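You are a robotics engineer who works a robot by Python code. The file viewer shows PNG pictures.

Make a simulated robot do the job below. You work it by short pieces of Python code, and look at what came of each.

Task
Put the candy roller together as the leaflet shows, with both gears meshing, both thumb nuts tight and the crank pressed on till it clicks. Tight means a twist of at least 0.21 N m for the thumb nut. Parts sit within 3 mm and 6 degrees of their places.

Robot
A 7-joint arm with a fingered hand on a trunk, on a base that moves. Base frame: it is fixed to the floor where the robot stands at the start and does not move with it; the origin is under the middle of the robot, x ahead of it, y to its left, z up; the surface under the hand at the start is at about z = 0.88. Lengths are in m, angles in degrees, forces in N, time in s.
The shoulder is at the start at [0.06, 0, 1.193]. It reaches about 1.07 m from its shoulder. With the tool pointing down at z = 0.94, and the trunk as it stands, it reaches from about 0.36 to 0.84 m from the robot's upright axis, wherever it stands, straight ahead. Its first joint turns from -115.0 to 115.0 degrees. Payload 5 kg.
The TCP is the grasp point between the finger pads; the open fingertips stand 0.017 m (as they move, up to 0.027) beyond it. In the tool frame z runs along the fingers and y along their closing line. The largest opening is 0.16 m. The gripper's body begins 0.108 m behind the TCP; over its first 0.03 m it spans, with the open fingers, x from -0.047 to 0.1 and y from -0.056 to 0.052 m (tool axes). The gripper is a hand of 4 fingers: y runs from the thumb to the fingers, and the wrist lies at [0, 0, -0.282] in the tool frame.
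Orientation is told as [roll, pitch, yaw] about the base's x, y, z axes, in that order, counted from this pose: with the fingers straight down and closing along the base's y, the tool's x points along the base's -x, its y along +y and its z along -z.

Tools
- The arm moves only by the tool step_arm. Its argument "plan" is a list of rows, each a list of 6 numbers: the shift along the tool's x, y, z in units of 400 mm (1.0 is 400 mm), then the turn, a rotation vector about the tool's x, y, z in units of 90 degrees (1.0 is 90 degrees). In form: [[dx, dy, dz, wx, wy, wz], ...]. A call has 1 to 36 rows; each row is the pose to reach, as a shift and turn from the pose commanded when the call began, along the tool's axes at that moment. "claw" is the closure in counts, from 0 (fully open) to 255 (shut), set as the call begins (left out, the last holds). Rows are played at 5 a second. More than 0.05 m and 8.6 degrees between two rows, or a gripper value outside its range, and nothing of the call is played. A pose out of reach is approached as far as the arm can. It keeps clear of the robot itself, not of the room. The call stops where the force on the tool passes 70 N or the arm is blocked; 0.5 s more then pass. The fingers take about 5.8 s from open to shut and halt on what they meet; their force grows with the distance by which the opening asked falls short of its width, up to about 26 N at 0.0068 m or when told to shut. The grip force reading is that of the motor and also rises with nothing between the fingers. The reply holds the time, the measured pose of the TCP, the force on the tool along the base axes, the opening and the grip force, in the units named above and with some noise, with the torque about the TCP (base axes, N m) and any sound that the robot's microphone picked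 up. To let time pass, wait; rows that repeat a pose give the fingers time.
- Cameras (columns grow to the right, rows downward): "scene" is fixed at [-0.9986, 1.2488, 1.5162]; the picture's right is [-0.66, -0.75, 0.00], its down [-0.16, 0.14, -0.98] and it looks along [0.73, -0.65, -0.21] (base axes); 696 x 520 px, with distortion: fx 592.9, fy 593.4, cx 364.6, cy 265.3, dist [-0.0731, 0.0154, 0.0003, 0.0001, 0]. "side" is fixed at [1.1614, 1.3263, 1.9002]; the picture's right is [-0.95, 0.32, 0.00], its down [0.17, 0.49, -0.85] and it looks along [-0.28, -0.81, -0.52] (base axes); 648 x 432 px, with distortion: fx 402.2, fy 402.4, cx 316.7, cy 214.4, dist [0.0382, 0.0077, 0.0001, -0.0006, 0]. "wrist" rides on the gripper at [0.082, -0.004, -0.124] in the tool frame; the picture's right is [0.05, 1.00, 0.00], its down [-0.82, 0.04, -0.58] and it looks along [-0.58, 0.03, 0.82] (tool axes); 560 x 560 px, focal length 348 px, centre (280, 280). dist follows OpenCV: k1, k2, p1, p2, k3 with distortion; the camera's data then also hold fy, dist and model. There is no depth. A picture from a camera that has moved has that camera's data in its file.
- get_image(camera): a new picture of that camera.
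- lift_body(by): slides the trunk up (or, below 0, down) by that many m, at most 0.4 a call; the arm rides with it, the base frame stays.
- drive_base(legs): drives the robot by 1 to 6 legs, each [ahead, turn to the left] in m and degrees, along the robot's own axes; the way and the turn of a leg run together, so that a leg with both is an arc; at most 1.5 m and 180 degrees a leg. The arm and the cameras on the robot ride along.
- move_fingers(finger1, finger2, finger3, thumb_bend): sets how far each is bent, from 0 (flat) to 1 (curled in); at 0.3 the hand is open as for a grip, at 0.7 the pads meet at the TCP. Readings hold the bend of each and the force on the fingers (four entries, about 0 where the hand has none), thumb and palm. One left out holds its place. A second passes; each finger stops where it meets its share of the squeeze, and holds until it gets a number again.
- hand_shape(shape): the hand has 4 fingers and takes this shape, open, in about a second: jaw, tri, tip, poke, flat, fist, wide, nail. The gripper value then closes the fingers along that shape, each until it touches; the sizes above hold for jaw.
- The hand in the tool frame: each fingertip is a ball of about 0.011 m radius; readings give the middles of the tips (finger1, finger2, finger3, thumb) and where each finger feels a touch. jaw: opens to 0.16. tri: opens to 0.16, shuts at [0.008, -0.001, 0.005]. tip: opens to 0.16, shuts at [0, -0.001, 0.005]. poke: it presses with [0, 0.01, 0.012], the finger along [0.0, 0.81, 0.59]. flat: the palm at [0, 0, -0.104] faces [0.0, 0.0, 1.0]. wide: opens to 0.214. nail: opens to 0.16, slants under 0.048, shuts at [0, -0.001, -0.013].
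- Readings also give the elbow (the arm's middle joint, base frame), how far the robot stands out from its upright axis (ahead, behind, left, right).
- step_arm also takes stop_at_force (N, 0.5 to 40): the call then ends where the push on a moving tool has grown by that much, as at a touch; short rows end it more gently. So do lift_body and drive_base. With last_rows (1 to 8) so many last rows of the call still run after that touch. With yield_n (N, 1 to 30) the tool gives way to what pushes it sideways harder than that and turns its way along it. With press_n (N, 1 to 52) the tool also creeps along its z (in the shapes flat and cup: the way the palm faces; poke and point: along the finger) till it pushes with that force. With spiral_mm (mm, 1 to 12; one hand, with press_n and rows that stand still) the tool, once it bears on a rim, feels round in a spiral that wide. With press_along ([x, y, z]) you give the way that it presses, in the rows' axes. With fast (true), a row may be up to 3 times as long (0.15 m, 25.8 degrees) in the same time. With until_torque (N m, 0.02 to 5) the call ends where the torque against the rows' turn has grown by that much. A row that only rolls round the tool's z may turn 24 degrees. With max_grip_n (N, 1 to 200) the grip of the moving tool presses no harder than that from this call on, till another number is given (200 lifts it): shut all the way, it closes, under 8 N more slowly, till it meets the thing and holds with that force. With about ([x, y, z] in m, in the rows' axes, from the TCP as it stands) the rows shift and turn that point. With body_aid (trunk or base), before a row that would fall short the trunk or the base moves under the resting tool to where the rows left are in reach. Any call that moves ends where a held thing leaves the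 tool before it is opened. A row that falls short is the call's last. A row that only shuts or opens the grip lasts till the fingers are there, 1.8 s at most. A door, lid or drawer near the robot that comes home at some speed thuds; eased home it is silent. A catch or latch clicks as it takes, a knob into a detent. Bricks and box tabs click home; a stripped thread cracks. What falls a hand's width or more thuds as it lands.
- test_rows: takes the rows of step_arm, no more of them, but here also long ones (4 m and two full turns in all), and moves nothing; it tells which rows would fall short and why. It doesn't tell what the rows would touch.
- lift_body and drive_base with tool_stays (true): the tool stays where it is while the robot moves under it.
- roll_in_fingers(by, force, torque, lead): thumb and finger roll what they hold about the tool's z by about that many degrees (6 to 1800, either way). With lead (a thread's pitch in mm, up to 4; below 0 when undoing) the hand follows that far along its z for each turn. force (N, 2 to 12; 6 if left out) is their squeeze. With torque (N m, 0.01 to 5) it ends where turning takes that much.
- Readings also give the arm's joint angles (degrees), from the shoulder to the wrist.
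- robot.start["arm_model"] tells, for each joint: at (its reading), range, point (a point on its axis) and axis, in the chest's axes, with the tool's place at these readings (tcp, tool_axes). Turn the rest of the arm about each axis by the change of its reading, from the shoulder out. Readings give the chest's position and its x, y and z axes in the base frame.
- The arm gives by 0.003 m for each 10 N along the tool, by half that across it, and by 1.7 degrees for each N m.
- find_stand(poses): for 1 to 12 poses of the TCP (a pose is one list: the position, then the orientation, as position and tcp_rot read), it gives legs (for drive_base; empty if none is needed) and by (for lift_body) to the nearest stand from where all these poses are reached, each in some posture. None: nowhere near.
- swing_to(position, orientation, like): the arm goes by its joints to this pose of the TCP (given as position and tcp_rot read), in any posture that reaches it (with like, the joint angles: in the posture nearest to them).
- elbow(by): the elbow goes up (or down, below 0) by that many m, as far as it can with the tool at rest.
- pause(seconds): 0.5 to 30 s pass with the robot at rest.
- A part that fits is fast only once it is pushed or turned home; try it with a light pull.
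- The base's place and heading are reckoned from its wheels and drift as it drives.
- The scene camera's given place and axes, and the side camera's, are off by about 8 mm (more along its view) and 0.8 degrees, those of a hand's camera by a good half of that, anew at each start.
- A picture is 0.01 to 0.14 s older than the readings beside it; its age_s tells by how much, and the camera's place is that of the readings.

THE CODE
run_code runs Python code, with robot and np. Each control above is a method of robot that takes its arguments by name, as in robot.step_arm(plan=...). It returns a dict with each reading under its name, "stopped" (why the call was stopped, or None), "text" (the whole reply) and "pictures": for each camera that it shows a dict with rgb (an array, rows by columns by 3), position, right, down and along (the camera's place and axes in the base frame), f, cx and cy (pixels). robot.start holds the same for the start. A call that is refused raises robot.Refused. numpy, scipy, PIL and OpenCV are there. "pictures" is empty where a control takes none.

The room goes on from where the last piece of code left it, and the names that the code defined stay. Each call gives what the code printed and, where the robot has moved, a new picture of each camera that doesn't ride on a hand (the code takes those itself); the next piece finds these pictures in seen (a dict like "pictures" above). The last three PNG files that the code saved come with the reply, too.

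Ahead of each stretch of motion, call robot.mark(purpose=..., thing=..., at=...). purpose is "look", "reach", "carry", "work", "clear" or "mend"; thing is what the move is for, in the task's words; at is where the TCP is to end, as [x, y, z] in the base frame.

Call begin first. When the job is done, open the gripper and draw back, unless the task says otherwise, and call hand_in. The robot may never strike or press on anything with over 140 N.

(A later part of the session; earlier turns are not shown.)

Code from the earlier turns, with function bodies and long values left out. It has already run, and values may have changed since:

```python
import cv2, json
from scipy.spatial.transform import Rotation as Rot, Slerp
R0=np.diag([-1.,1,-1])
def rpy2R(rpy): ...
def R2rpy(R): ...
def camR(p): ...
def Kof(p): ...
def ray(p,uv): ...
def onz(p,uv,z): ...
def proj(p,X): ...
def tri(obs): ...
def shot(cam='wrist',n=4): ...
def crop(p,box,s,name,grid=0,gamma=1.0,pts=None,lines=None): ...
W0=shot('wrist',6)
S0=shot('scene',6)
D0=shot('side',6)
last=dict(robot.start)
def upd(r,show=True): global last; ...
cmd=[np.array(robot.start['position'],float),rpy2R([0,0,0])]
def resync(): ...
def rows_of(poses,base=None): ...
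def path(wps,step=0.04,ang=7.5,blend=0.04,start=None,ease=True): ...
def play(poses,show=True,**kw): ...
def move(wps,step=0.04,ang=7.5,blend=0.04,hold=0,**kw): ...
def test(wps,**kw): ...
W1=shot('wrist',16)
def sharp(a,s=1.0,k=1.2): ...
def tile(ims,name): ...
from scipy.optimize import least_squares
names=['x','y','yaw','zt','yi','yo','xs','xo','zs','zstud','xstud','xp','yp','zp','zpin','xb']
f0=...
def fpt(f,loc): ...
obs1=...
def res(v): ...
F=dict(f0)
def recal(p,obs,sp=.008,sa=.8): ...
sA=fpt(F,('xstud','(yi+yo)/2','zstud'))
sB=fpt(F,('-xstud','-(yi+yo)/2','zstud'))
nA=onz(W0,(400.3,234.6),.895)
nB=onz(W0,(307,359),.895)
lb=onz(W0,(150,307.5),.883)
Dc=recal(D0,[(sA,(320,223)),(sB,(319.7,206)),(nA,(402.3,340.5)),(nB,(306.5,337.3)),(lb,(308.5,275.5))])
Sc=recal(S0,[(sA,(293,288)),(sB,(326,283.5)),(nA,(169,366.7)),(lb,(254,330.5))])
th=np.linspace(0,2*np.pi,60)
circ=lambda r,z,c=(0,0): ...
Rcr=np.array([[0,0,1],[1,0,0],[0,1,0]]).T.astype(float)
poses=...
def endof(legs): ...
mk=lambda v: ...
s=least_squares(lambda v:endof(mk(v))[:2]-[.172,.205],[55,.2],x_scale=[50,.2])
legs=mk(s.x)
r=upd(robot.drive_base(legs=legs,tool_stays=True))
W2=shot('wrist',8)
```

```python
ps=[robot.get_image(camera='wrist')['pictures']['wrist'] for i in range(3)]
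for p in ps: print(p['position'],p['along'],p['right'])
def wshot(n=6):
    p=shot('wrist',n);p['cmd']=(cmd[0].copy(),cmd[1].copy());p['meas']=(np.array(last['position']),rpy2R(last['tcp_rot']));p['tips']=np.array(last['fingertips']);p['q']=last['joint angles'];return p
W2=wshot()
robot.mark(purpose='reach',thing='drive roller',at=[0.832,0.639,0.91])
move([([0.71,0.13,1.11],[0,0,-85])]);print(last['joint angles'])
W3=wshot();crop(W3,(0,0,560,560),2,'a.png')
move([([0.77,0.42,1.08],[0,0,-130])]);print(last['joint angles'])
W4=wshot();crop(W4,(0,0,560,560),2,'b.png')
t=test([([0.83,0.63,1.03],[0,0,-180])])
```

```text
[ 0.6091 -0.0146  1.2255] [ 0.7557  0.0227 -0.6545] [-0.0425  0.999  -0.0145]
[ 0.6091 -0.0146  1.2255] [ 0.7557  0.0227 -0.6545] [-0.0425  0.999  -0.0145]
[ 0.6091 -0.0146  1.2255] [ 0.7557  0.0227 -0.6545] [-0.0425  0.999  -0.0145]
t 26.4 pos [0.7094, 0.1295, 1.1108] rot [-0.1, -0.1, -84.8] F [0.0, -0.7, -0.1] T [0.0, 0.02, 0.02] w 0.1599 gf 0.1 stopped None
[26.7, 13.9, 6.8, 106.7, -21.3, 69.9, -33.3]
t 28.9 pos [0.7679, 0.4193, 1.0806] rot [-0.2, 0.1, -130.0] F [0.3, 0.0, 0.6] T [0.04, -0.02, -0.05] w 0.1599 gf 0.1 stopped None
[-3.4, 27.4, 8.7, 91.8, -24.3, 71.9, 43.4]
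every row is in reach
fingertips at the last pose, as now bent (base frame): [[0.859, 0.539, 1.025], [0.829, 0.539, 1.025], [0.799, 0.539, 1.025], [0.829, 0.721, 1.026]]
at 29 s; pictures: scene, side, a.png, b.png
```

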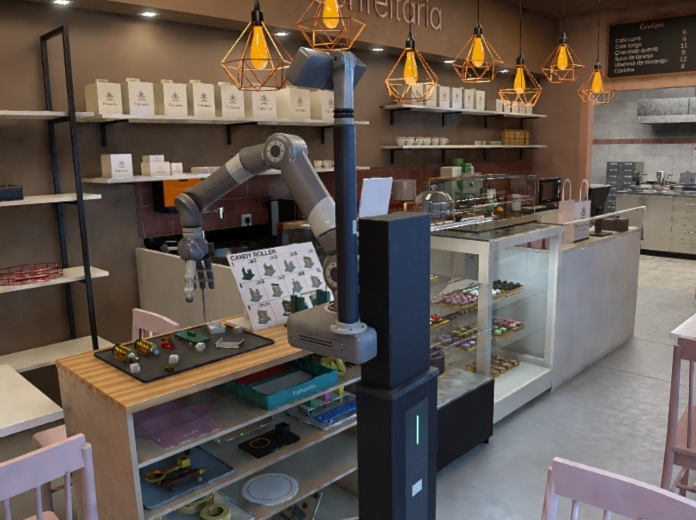

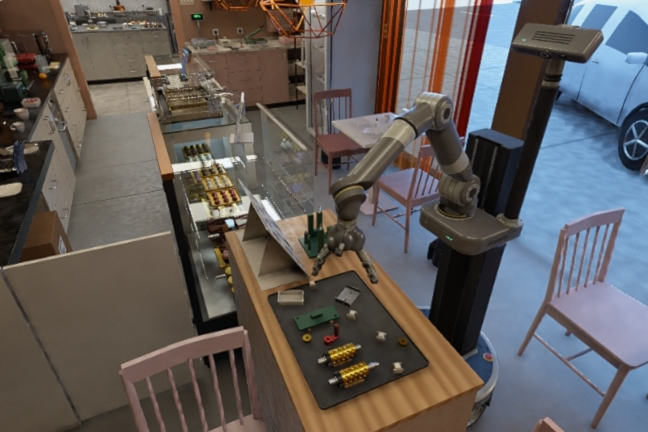

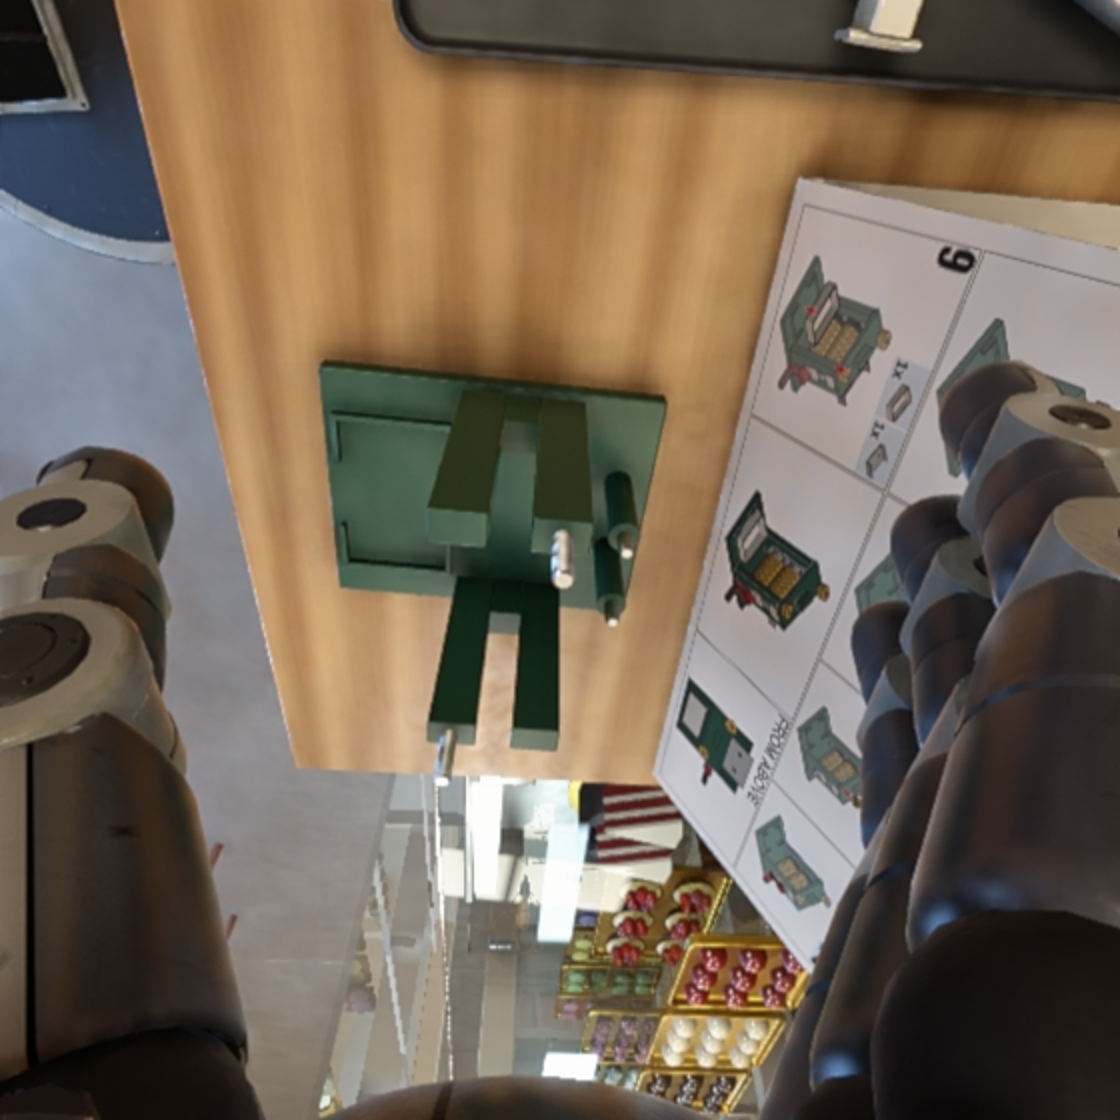

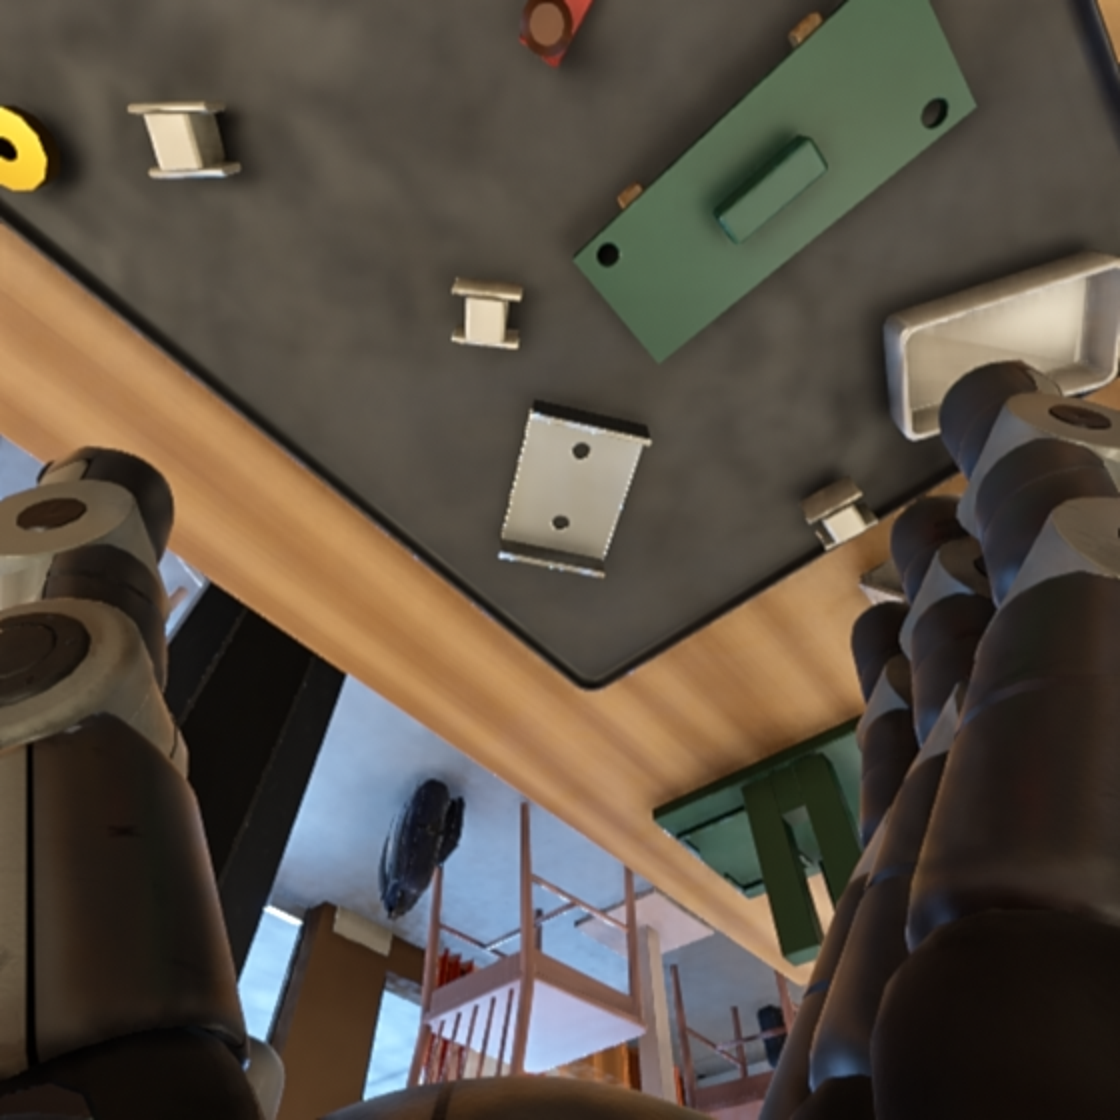

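```python
move([([0.845,0.62,1.03],[0,0,-180])]);print(last['joint angles'])
W5=wshot();crop(W5,(0,0,560,560),2,'a.png')
crop(W3,(150,170,350,400),6,'b.png',grid=10,gamma=.65)
crop(W5,(200,0,480,240),6,'c.png',grid=10,gamma=.75)
```

```text
t 31.2 pos [0.844, 0.6193, 1.0304] rot [0.1, 0.1, -179.9] F [0.2, -0.4, 0.7] T [0.0, 0.02, 0.02] w 0.1599 gf 0.0 stopped None
[-24.0, 56.1, -2.7, 48.7, -24.3, 89.6, 95.6]
at 31 s; pictures: scene, side, a.png, b.png, c.png
```

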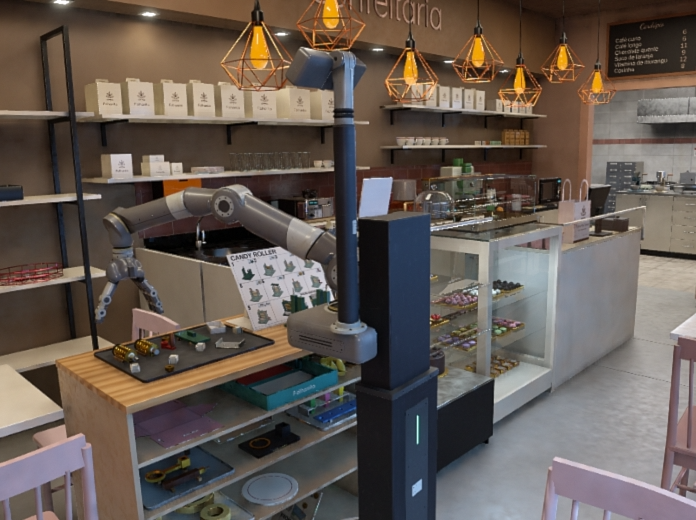

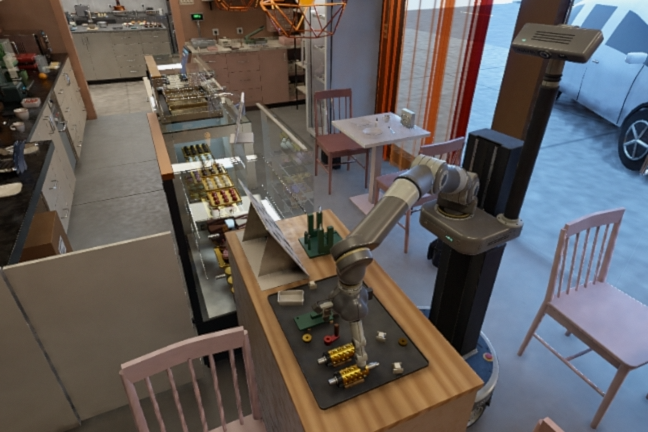

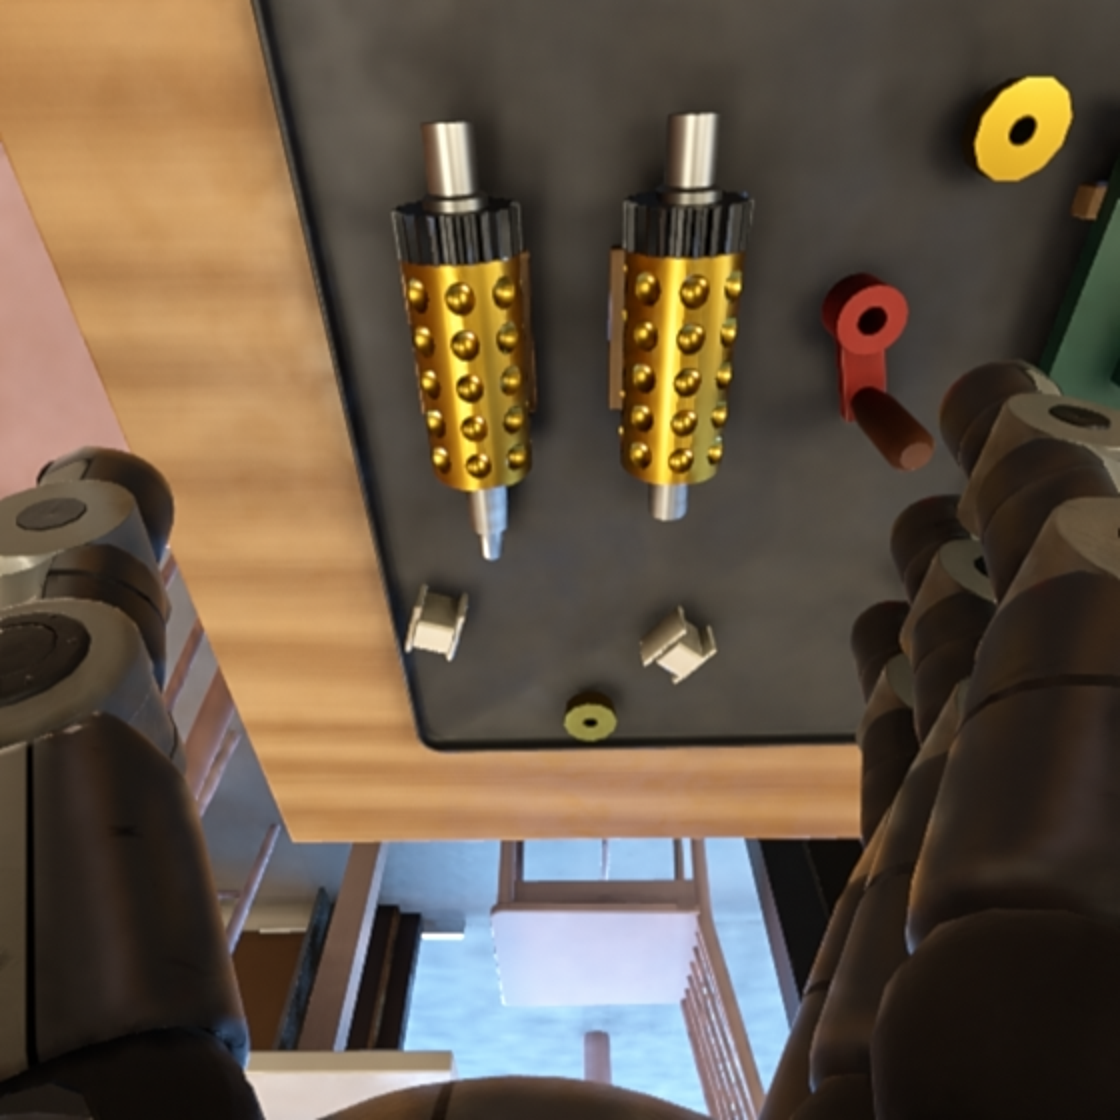

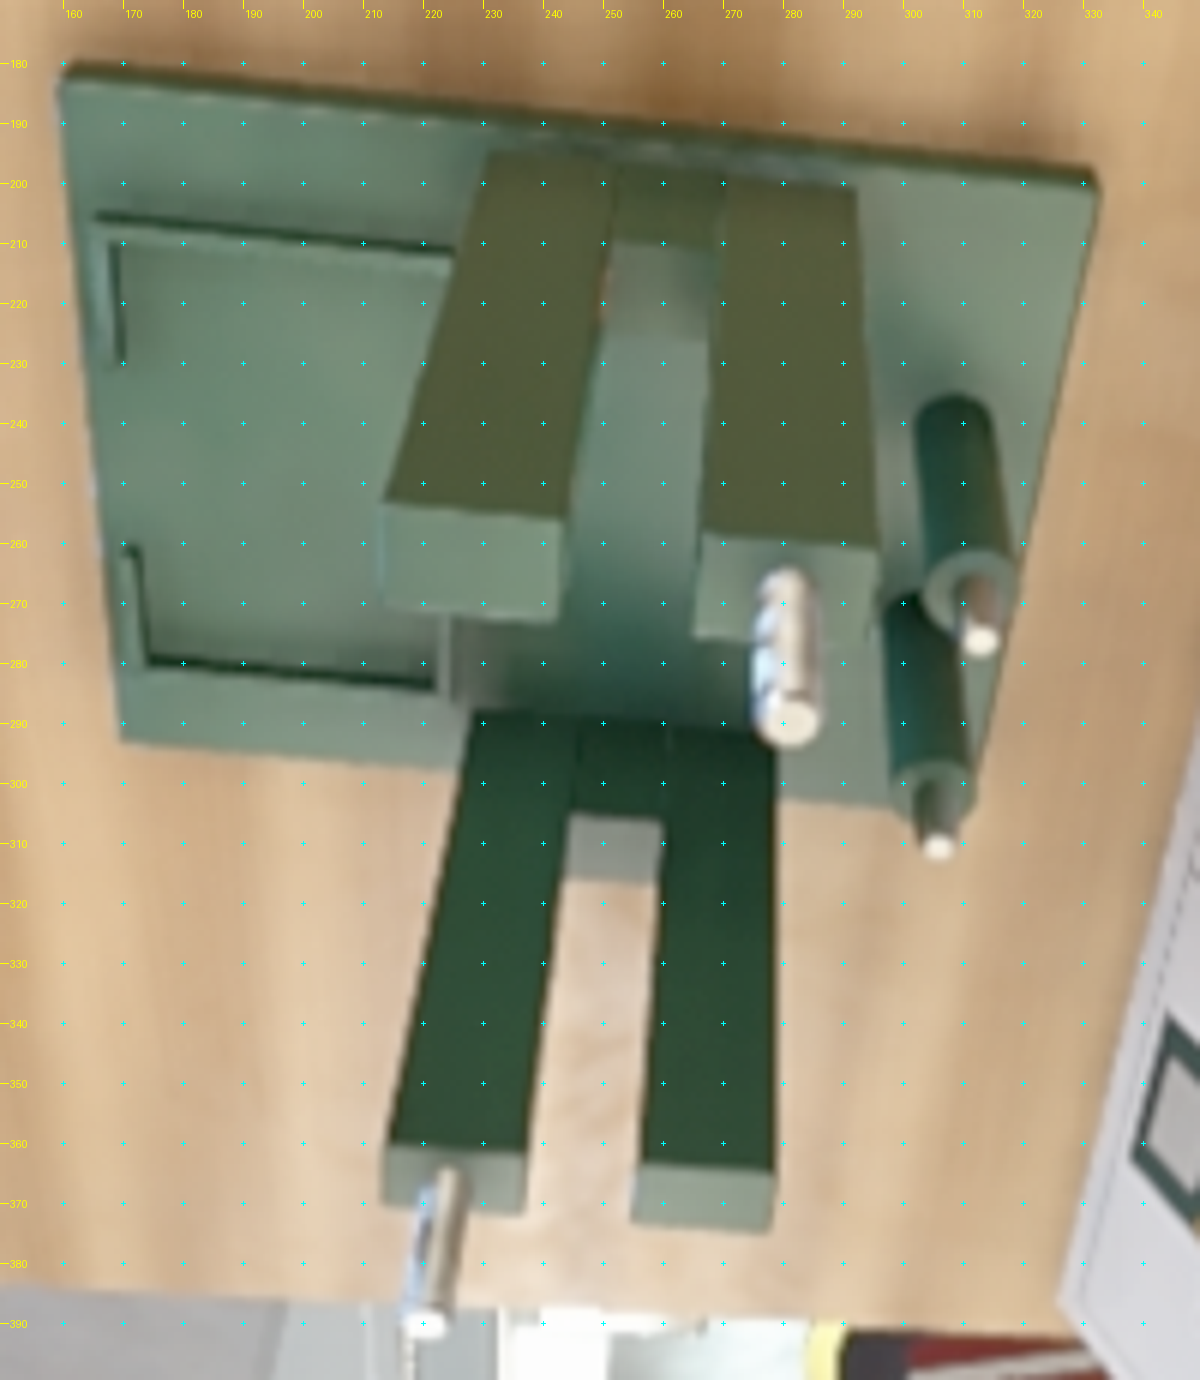

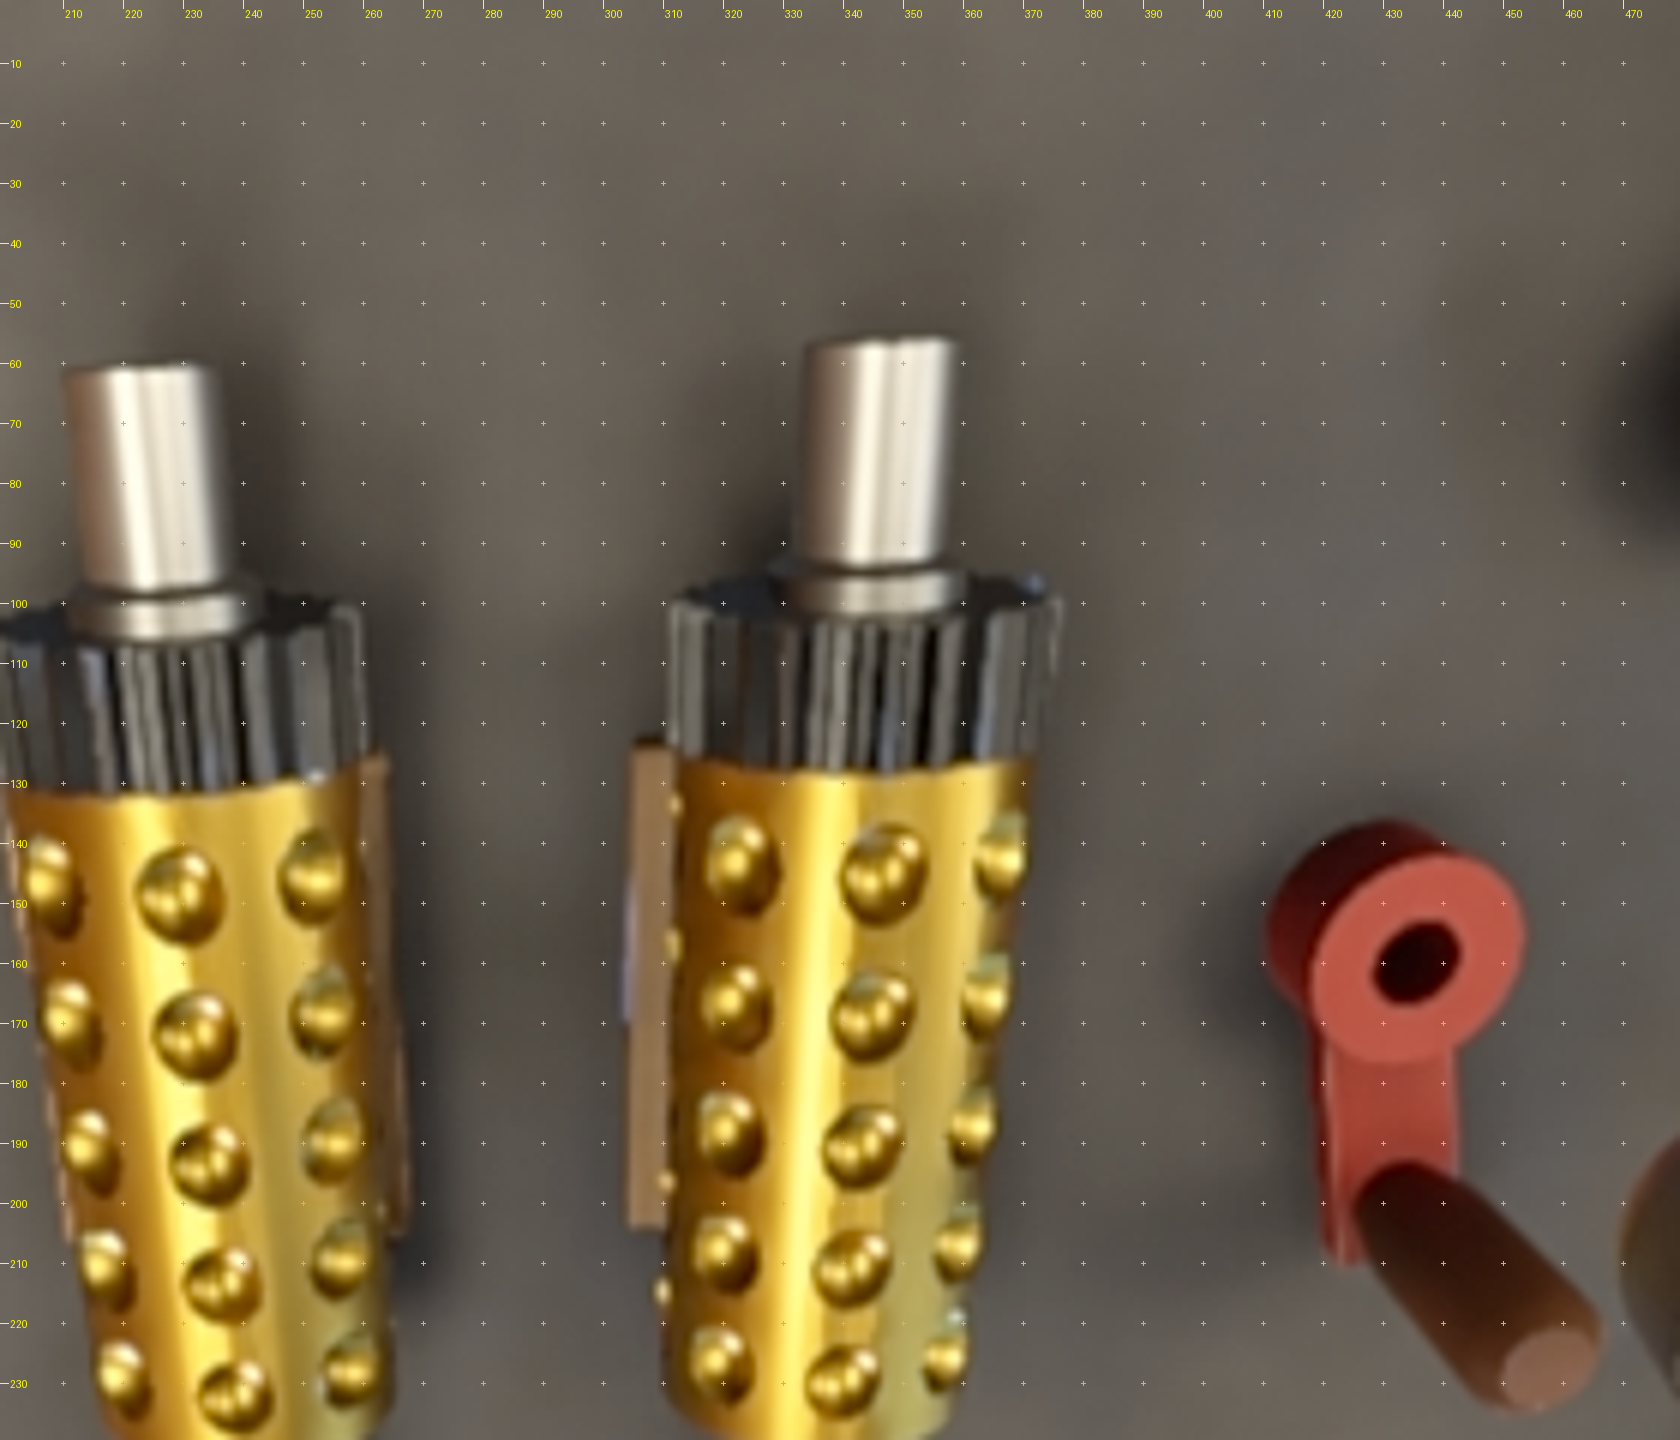

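```python
crop(W4,(210,0,500,300),5,'a.png',grid=10,gamma=.8)
crop(W5,(190,225,380,385),8,'b.png',grid=10,gamma=.8)
tile([crop(W4,(0,30,130,110),8,'t.png',grid=10),crop(W5,(475,25,555,105),8,'t.png',grid=10)],'c.png')
import os;os.remove('t.png')
```

```text
at 31 s; pictures: a.png, b.png, c.png
```

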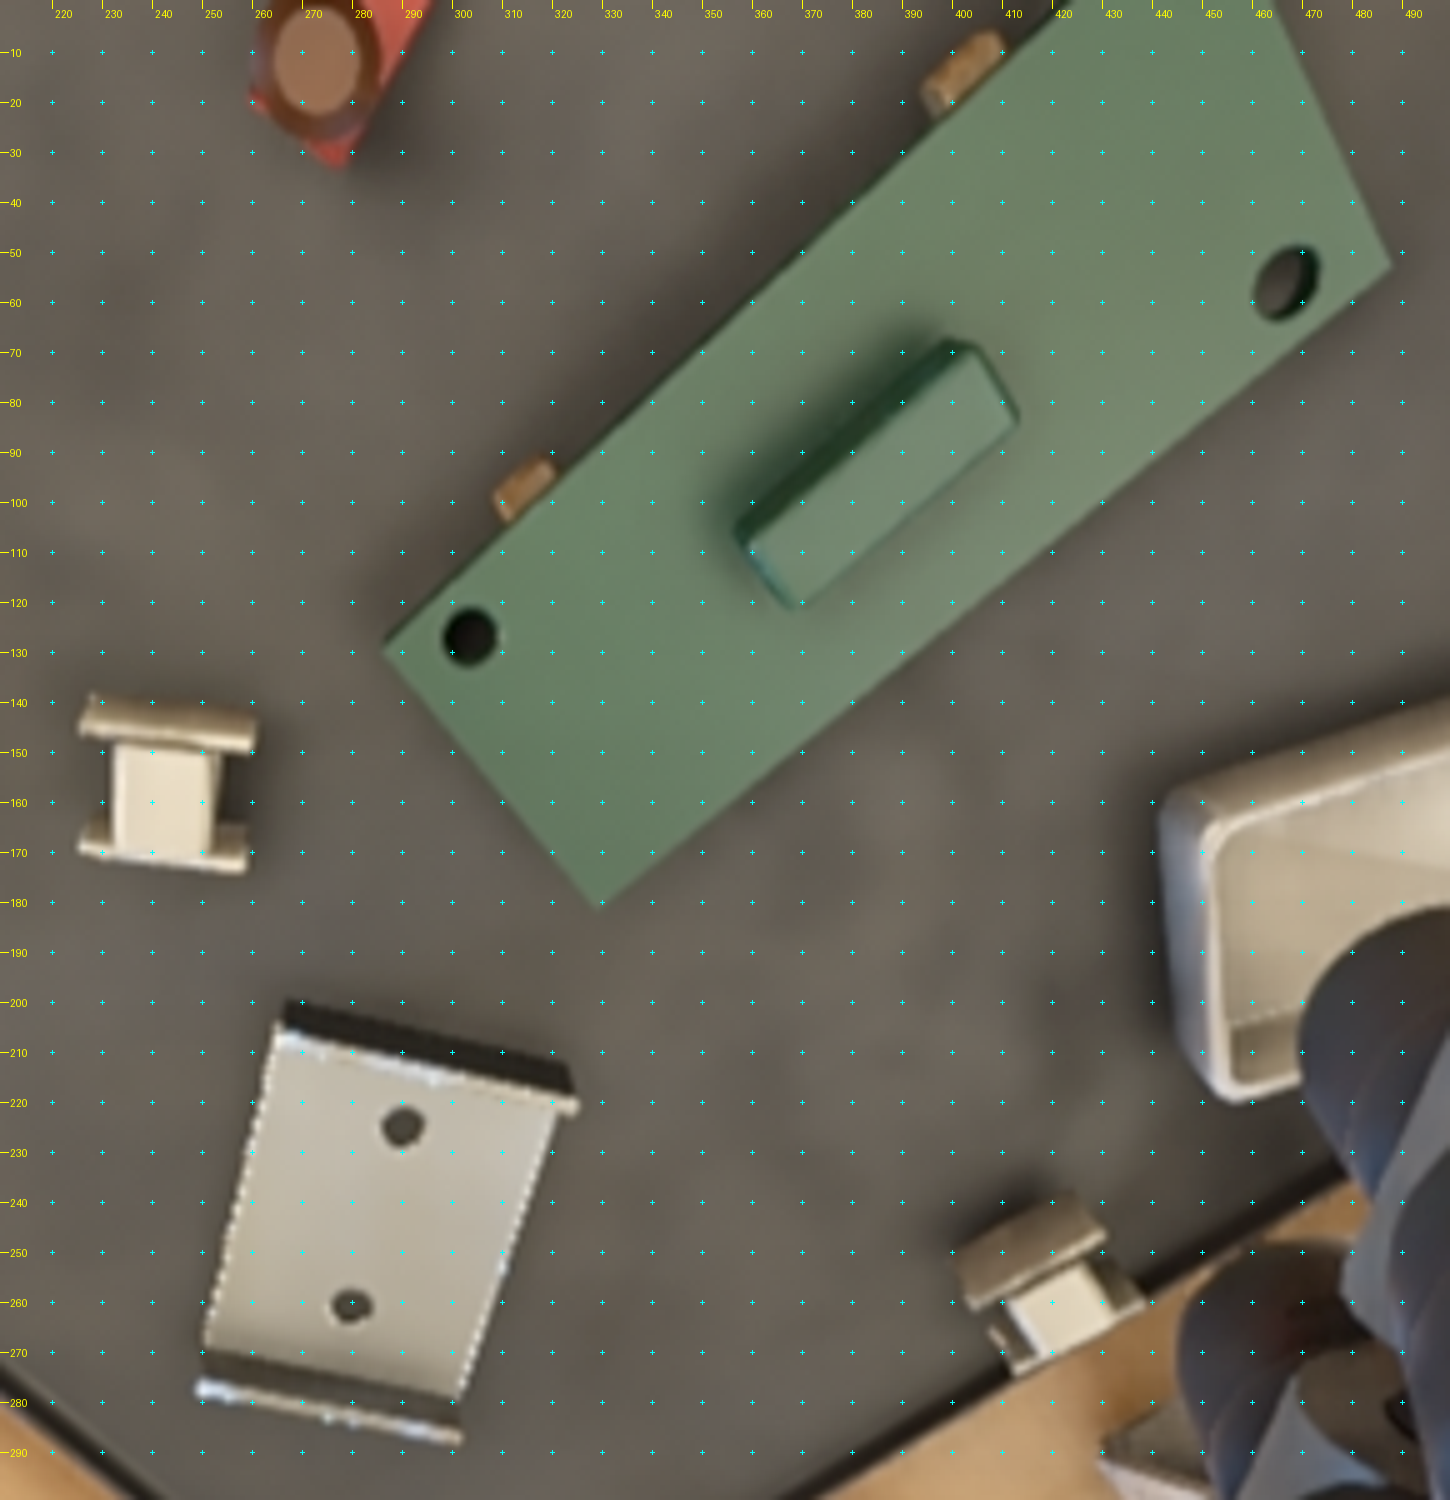

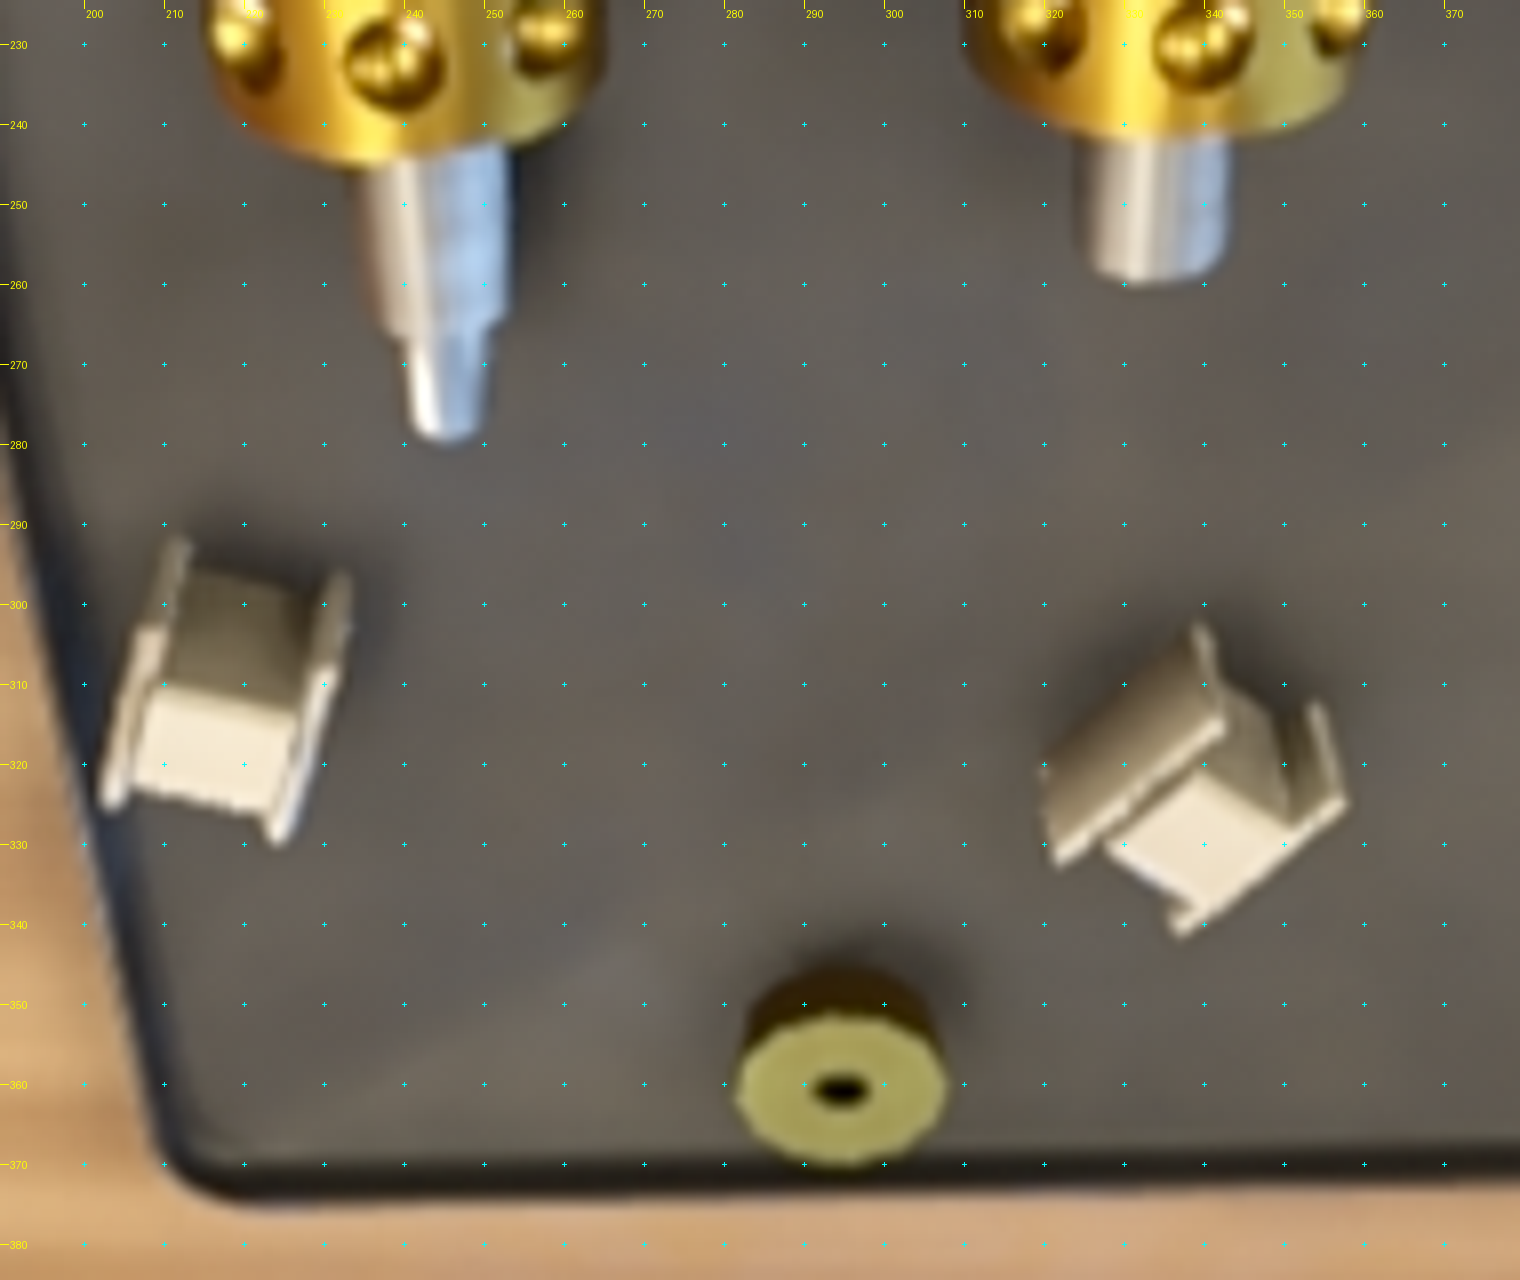

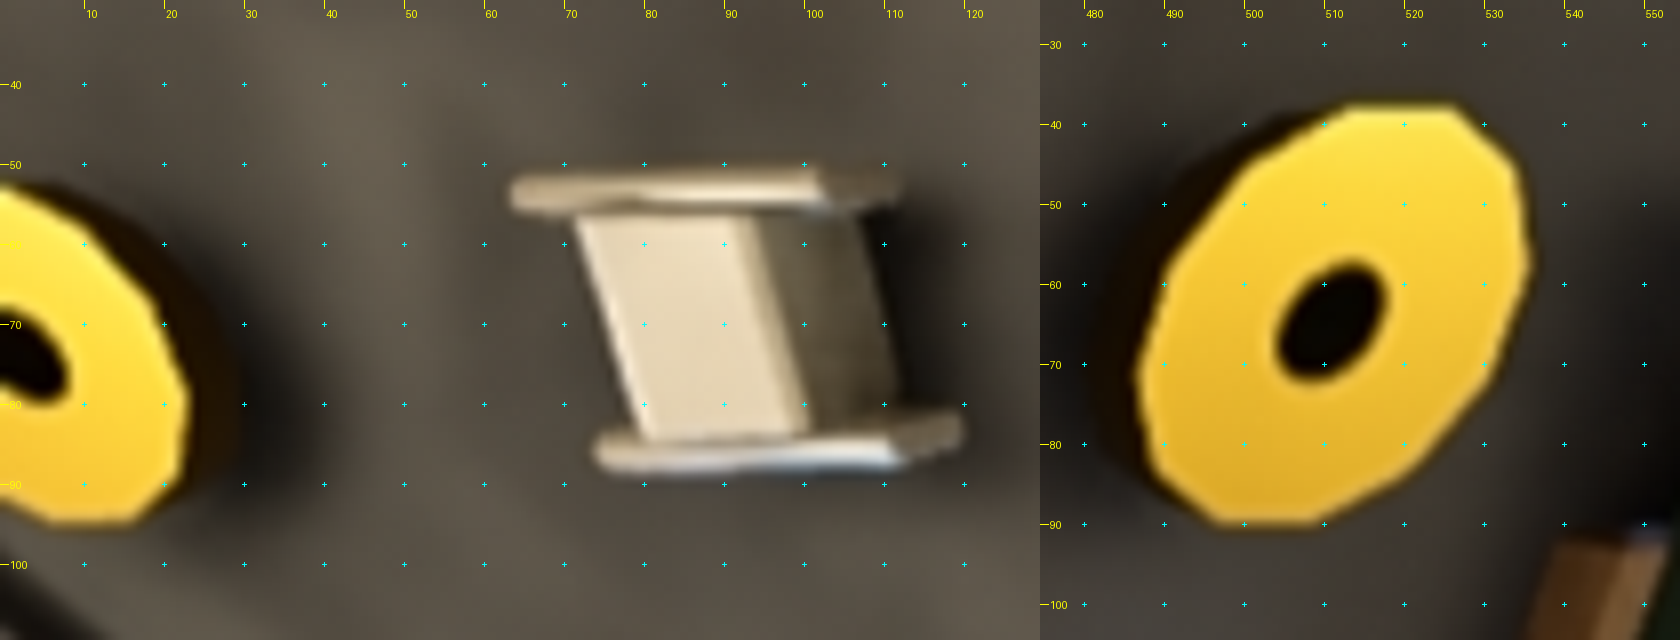

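```python
# nominal mount
Rt=rpy2R(robot.start['tcp_rot'])
for W in [W2,W3,W4,W5]:
    for k in ['meas','cmd']:
        p,R=W[k];print(k,R.T@(W['position']-p),Rot.from_matrix(R.T@camR(W).T).as_rotvec(degrees=True))
def track(A,B,uv,h=7):
    a=cv2.cvtColor(A['rgb'],cv2.COLOR_RGB2GRAY);b=cv2.cvtColor(B['rgb'],cv2.COLOR_RGB2GRAY)
    q,st,e=cv2.calcOpticalFlowPyrLK(a,b,np.array(uv,np.float32).reshape(-1,1,2),None,winSize=(21,21),maxLevel=2);return q.reshape(-1,2)
uv2=track(W1,W2,[u for l,u in obs1]);print((uv2-np.array([u for l,u in obs1])).T.round(1))
```

```text
meas [ 0.0811 -0.0062 -0.1257] [-28.1228 -26.6638  83.9699]
cmd [ 0.0811 -0.0062 -0.1257] [-28.1228 -26.6638  83.9699]
meas [ 0.081  -0.0031 -0.1254] [-28.1637 -26.7655  84.1932]
cmd [ 0.0807 -0.0038 -0.1261] [-28.1942 -26.8549  83.953 ]
meas [ 0.0807 -0.0031 -0.1249] [-28.1381 -26.5576  84.0602]
cmd [ 0.0786 -0.0038 -0.1257] [-27.9041 -26.6211  84.0197]
meas [ 0.0808 -0.0045 -0.1247] [-28.2423 -26.7514  84.0237]
cmd [ 0.0796 -0.0042 -0.1252] [-28.2632 -26.5703  83.9761]
[[ 1.6  1.5  1.6  1.8  1.6  1.6  1.9  0.7  0.8  1.2  1.   1.2  1.3  1.1  0.9  1.4  0.8  0.7  1.1  1.1  1.7  1.1  1.9  1.2  1.6  1.3  1.6  1.4]
 [ 1.7  1.7  1.5  1.6  2.   0.7  0.7  0.7  0.2  0.3  0.1  0.2  0.1 -0.5  1.9  0.5  0.2 -0.2  2.4 -0.6  1.2 -0.   2.  -0.3  1.1  0.2  1.3  0.3]]
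at 31 s; pictures: none, as the robot has not moved
```

```python
MT=np.array([0.0819,-0.0043,-0.1244]);MR=Rot.from_matrix(R0.T@camR(W0).T).as_matrix()
def toolpose(W):
    Rc=Rot.from_matrix(camR(W).T).as_matrix()@MR.T;pc=W['position']-Rc@MT
    if 'meas' in W:
        p,R=W['meas'];return .6*pc+.4*p,Rot.from_matrix(np.array([Rc,R])).mean([.6,.4]).as_matrix()
    return pc,Rc
CAL=np.zeros(7)
def cal(W,c=None,d=None,drift=None,tool=False):
    c=CAL if c is None else c
    if 'tp' not in W: W['tp']=toolpose(W)
    p,R=W['tp']
    if d is None: d=W.get('d')
    if d is not None: p=p+d[:3];R=Rot.from_rotvec(d[3:],degrees=True).as_matrix()@R
    if drift is None and W.get('pre'): drift=DRIFT
    if drift is not None:
        Z=Rot.from_euler('z',drift[2],degrees=True).as_matrix();o=np.array([.7,.2,0]);p=o+Z@(p-o)+[drift[0],drift[1],0];R=Z@R
    if tool: p,R=np.zeros(3),np.eye(3)
    M=R@Rot.from_rotvec(c[3:6],degrees=True).as_matrix()@MR
    q=dict(W);q['position']=p+R@(MT+c[:3]);q['right'],q['down'],q['along']=M.T;q['f']=347.5+c[6];q['cx']=q['cy']=279.5;q['tool']=(p,R)
    return q
def pj(q,X):
    c=(np.atleast_2d(X)-q['position'])@camR(q).T;return c[:,:2]/c[:,2:]*q['f']+[q['cx'],q['cy']]
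V=dict(W0=W0,W1=W1,W2=W2,W3=W3,W4=W4,W5=W5);W0['pre']=W1['pre']=True;DRIFT=np.zeros(3)
obs3=[(('-xo','yo','zt'),(213.3,253.2)),(('-xs','yo','zt'),(243.5,256)),(('-xs','yi','zt'),(242.3,273)),(('-xo','yi','zt'),(213,270.5)),
(('xs','yo','zt'),(266.6,258.2)),(('xo','yo','zt'),(296.2,261)),(('xs','yi','zt'),(265,275.3)),
(('-xo','yo','zb'),(230.7,194.5)),(('xo','yo','zb'),(292.2,200.8)),(('-xs','yo','zs'),(251.3,209.5)),(('xs','yo','zs'),(269.3,211.3)),
(('-xo','-yi','zb'),(228,287.6)),(('-xs','-yi','zs'),(244.3,305.2)),(('xs','-yi','zs'),(260,306.3)),(('-xs','-yo','zs'),(243.5,315.8)),(('xs','-yo','zs'),(258.9,317)),
(('-xo','-yi','zt'),(213.7,360)),(('-xs','-yi','zt'),(237.3,361.7)),(('-xs','-yo','zt'),(237,372)),(('-xo','-yo','zt'),(213.3,370.3)),
(('xs','-yi','zt'),(255.7,363)),(('xo','-yi','zt'),(279,364.8)),(('xs','-yo','zt'),(254.5,373.2)),(('xo','-yo','zt'),(277.7,374.9)),
(('xstud','(yi+yo)/2','zstud'),(281.3,289.8)),(('-xstud','-(yi+yo)/2','zstud'),(220.4,390.1)),(('xp','yp','zpin'),(313,276.2)),(('xp','-yp','zpin'),(306,310.7)),
(('-xf','yb','zb'),(159,182.7)),(('xb','yb','zb'),(333,201)),(('-xf','-yb','zb'),(169.3,293)),(('-xf','yb','z0'),(161,179.5)),(('xb','yb','z0'),(331.5,197.5))]
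FO=dict(W1=obs1,W2=[(l,tuple(u)) for (l,_),u in zip(obs1,uv2)],W3=obs3)
PO=dict(nutA=dict(W0=(400.3,234.6),W4=(2.0,73.8),W5=(294.7,360.7)),nutB=dict(W0=(307,359),W5=(511,64.6)),
blk3=dict(W4=(85,70.5),W5=(339.3,329.7),W0=(368,268.5)),blk2=dict(W4=(242.3,160),W0=(291.2,290.5)),blk1=dict(W4=(421.5,262),W0=(183.3,322.5)),blk4=dict(W5=(215.3,318.7),W0=(442,276)),
chand=dict(W4=(273,12.3),W5=(457.7,227.2)),hole1=dict(W4=(303.6,126.9),W0=(282.3,313.5)),hole2=dict(W4=(466.8,56.1),W0=(262.8,360.6)),
cc1=dict(W4=(286,129.8),W0=(287,308.5)),cc2=dict(W4=(329,181.3),W0=(253.5,309)),cc3=dict(W4=(488,52.8),W0=(259,364.7)),ch1=dict(W4=(290.2,224.9),W0=(241.6,277.2)),ch2=dict(W4=(280,260.8),W0=(223.9,259)),
leaf=dict(W0=(150.2,307.3),W2=(454.3,172.3),W3=(399,88.7)))
F.update(xf=.11,yb=.072,z0=.88)
def BA():
    global CAL,DRIFT,PT
    fn=list(F);pn=list(PO);vn=[v for v in V if v in FO or any(v in o for o in PO.values())]
    P0=[tri([(cal(V[v]),u) for v,u in PO[n].items()])[0] for n in pn]
    FC={v:(compile('['+','.join('('+','.join(l)+')' for l,u in o)+']','','eval'),np.array([u for l,u in o])) for v,o in FO.items()}
    x0=np.r_[CAL,DRIFT,[F[n] for n in fn],np.ravel(P0),np.zeros(6*len(vn))]
    def un(x):
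        i=10+len(fn);j=i+3*len(pn);return x[:7],x[7:10],dict(zip(fn,x[10:i])),x[i:j].reshape(-1,3),x[j:].reshape(-1,6)
    def rs(x,det=False):
        c,dr,f,P,D=un(x);Q={v:cal(V[v],c,D[i],dr if V[v].get('pre') else None) for i,v in enumerate(vn)};o={}
        Z=Rot.from_euler('z',f['yaw'],degrees=True).as_matrix()
        for v,(code,uv) in FC.items(): o[v]=(pj(Q[v],np.array(eval(code,{},f))@Z.T+[f['x'],f['y'],0])-uv).ravel()
        for n,X in zip(pn,P): o[n]=np.concatenate([pj(Q[v],X)[0]-u for v,u in PO[n].items()])
        if det: return o
        return np.r_[np.concatenate(list(o.values()))/.4,c[:3]/.004,c[3:6]/.45,c[6]/1.0,dr/[.01,.01,1],(D/([.0005]*3+[.08]*3)).ravel()]
    s=least_squares(rs,x0,x_scale='jac',loss='soft_l1',f_scale=2);c,dr,f,P,D=un(s.x);sd=un(np.sqrt(np.diag(np.linalg.pinv(s.jac.T@s.jac))))
    CAL,DRIFT=c,dr;F.update(f);PT=dict(zip(pn,P))
    for i,v in enumerate(vn): V[v]['d']=D[i]
    print('cal',c,'+-',sd[0]);print('drift',dr);print({k:round(float(v),4) for k,v in F.items()});print('sd',[round(float(sd[2][k]),4) for k in['x','y','yaw','zt']]);print(D)
    for k,e in rs(s.x,True).items(): print(k,PT.get(k,''),'rms %.2f max %.2f'%(np.sqrt((e**2).mean()),abs(e).max()))
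BA()
print(pj(cal(W5,tool=True),W5['tips']))
```

```text
cal [ 0.0011  0.004  -0.0014  0.033  -0.4833 -0.1326 -0.5266] +- [0.0007 0.0007 0.0028 0.0601 0.0663 0.1256 0.6764]
drift [ 0.0007  0.0011 -0.176 ]
{'x': 0.7061, 'y': 0.0015, 'yaw': 1.9549, 'zt': 1.0127, 'yi': 0.0525, 'yo': 0.0678, 'xs': 0.0089, 'xo': 0.0318, 'zs': 0.929, 'zstud': 1.0405, 'xstud': 0.021, 'xp': 0.0563, 'yp': 0.0221, 'zp': 0.9501, 'zpin': 0.9648, 'xb': 0.0739, 'zb': 0.8965, 'xf': 0.1046, 'yb': 0.0717, 'z0': 0.8871}
sd [0.0007, 0.0006, 0.1422, 0.0028]
[[ 0.0001 -0.      0.0002 -0.0134 -0.0464 -0.0103]
 [-0.0001  0.     -0.0003 -0.0057  0.0245  0.021 ]
 [-0.     -0.0001  0.0003 -0.0126  0.0062 -0.0422]
 [-0.      0.0001 -0.0001  0.0136 -0.0119  0.0306]
 [ 0.0002 -0.0001 -0.0003 -0.0082 -0.0112  0.0084]
 [-0.0002  0.      0.0001 -0.005   0.0128 -0.0112]]
W1  rms 0.19 max 0.41
W2  rms 0.33 max 1.28
W3  rms 0.27 max 0.80
nutA [0.6367 0.5871 0.903 ] rms 0.10 max 0.15
nutB [0.9165 0.475  0.9034] rms 0.00 max 0.01
blk3 [0.6932 0.5486 0.912 ] rms 0.22 max 0.34
blk2 [0.7431 0.4307 0.9123] rms 0.23 max 0.41
blk1 [0.8217 0.2477 0.9148] rms 0.17 max 0.23
blk4 [0.7014 0.668  0.9122] rms 0.02 max 0.03
chand [0.8232 0.4918 0.9429] rms 0.01 max 0.02
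hole1 [0.7985 0.42   0.9066] rms 0.02 max 0.03
hole2 [0.9203 0.3891 0.908 ] rms 0.04 max 0.07
cc1 [0.7859 0.4271 0.9076] rms 0.10 max 0.18
cc2 [0.7909 0.3696 0.9066] rms 0.08 max 0.13
cc3 [0.9334 0.3818 0.9075] rms 0.01 max 0.01
ch1 [0.7346 0.3493 0.8922] rms 0.19 max 0.30
ch2 [0.7007 0.3211 0.8917] rms 0.11 max 0.16
leaf [0.8123 0.1845 0.8888] rms 0.22 max 0.29
[[494.6838 205.5077]
 [466.6562 266.9178]
 [445.5424 316.1212]
 [ 57.96   248.8066]]
at 31 s; pictures: none, as the robot has not moved
```

```python
def sph(q,c,r):
    d=c-q['position'];L=np.linalg.norm(d);d=d/L;a=np.cross(d,[1,0,0.]);a/=np.linalg.norm(a);b=np.cross(d,a)
    return c-d*r*r/L+r*np.sqrt(1-r*r/L/L)*(np.outer(np.cos(th),a)+np.outer(np.sin(th),b))
q=cal(W0,tool=True);L=[sph(q,t,.011) for t in W5['tips']]
tile([crop(q,(0,190,120,330),7,'/tmp/t.png',grid=10,gamma=.6,lines=L),crop(q,(415,170,545,350),7,'/tmp/t.png',grid=10,gamma=.6,lines=L)],'a.png')
```

```text
at 31 s; pictures: t.png, a.png
```

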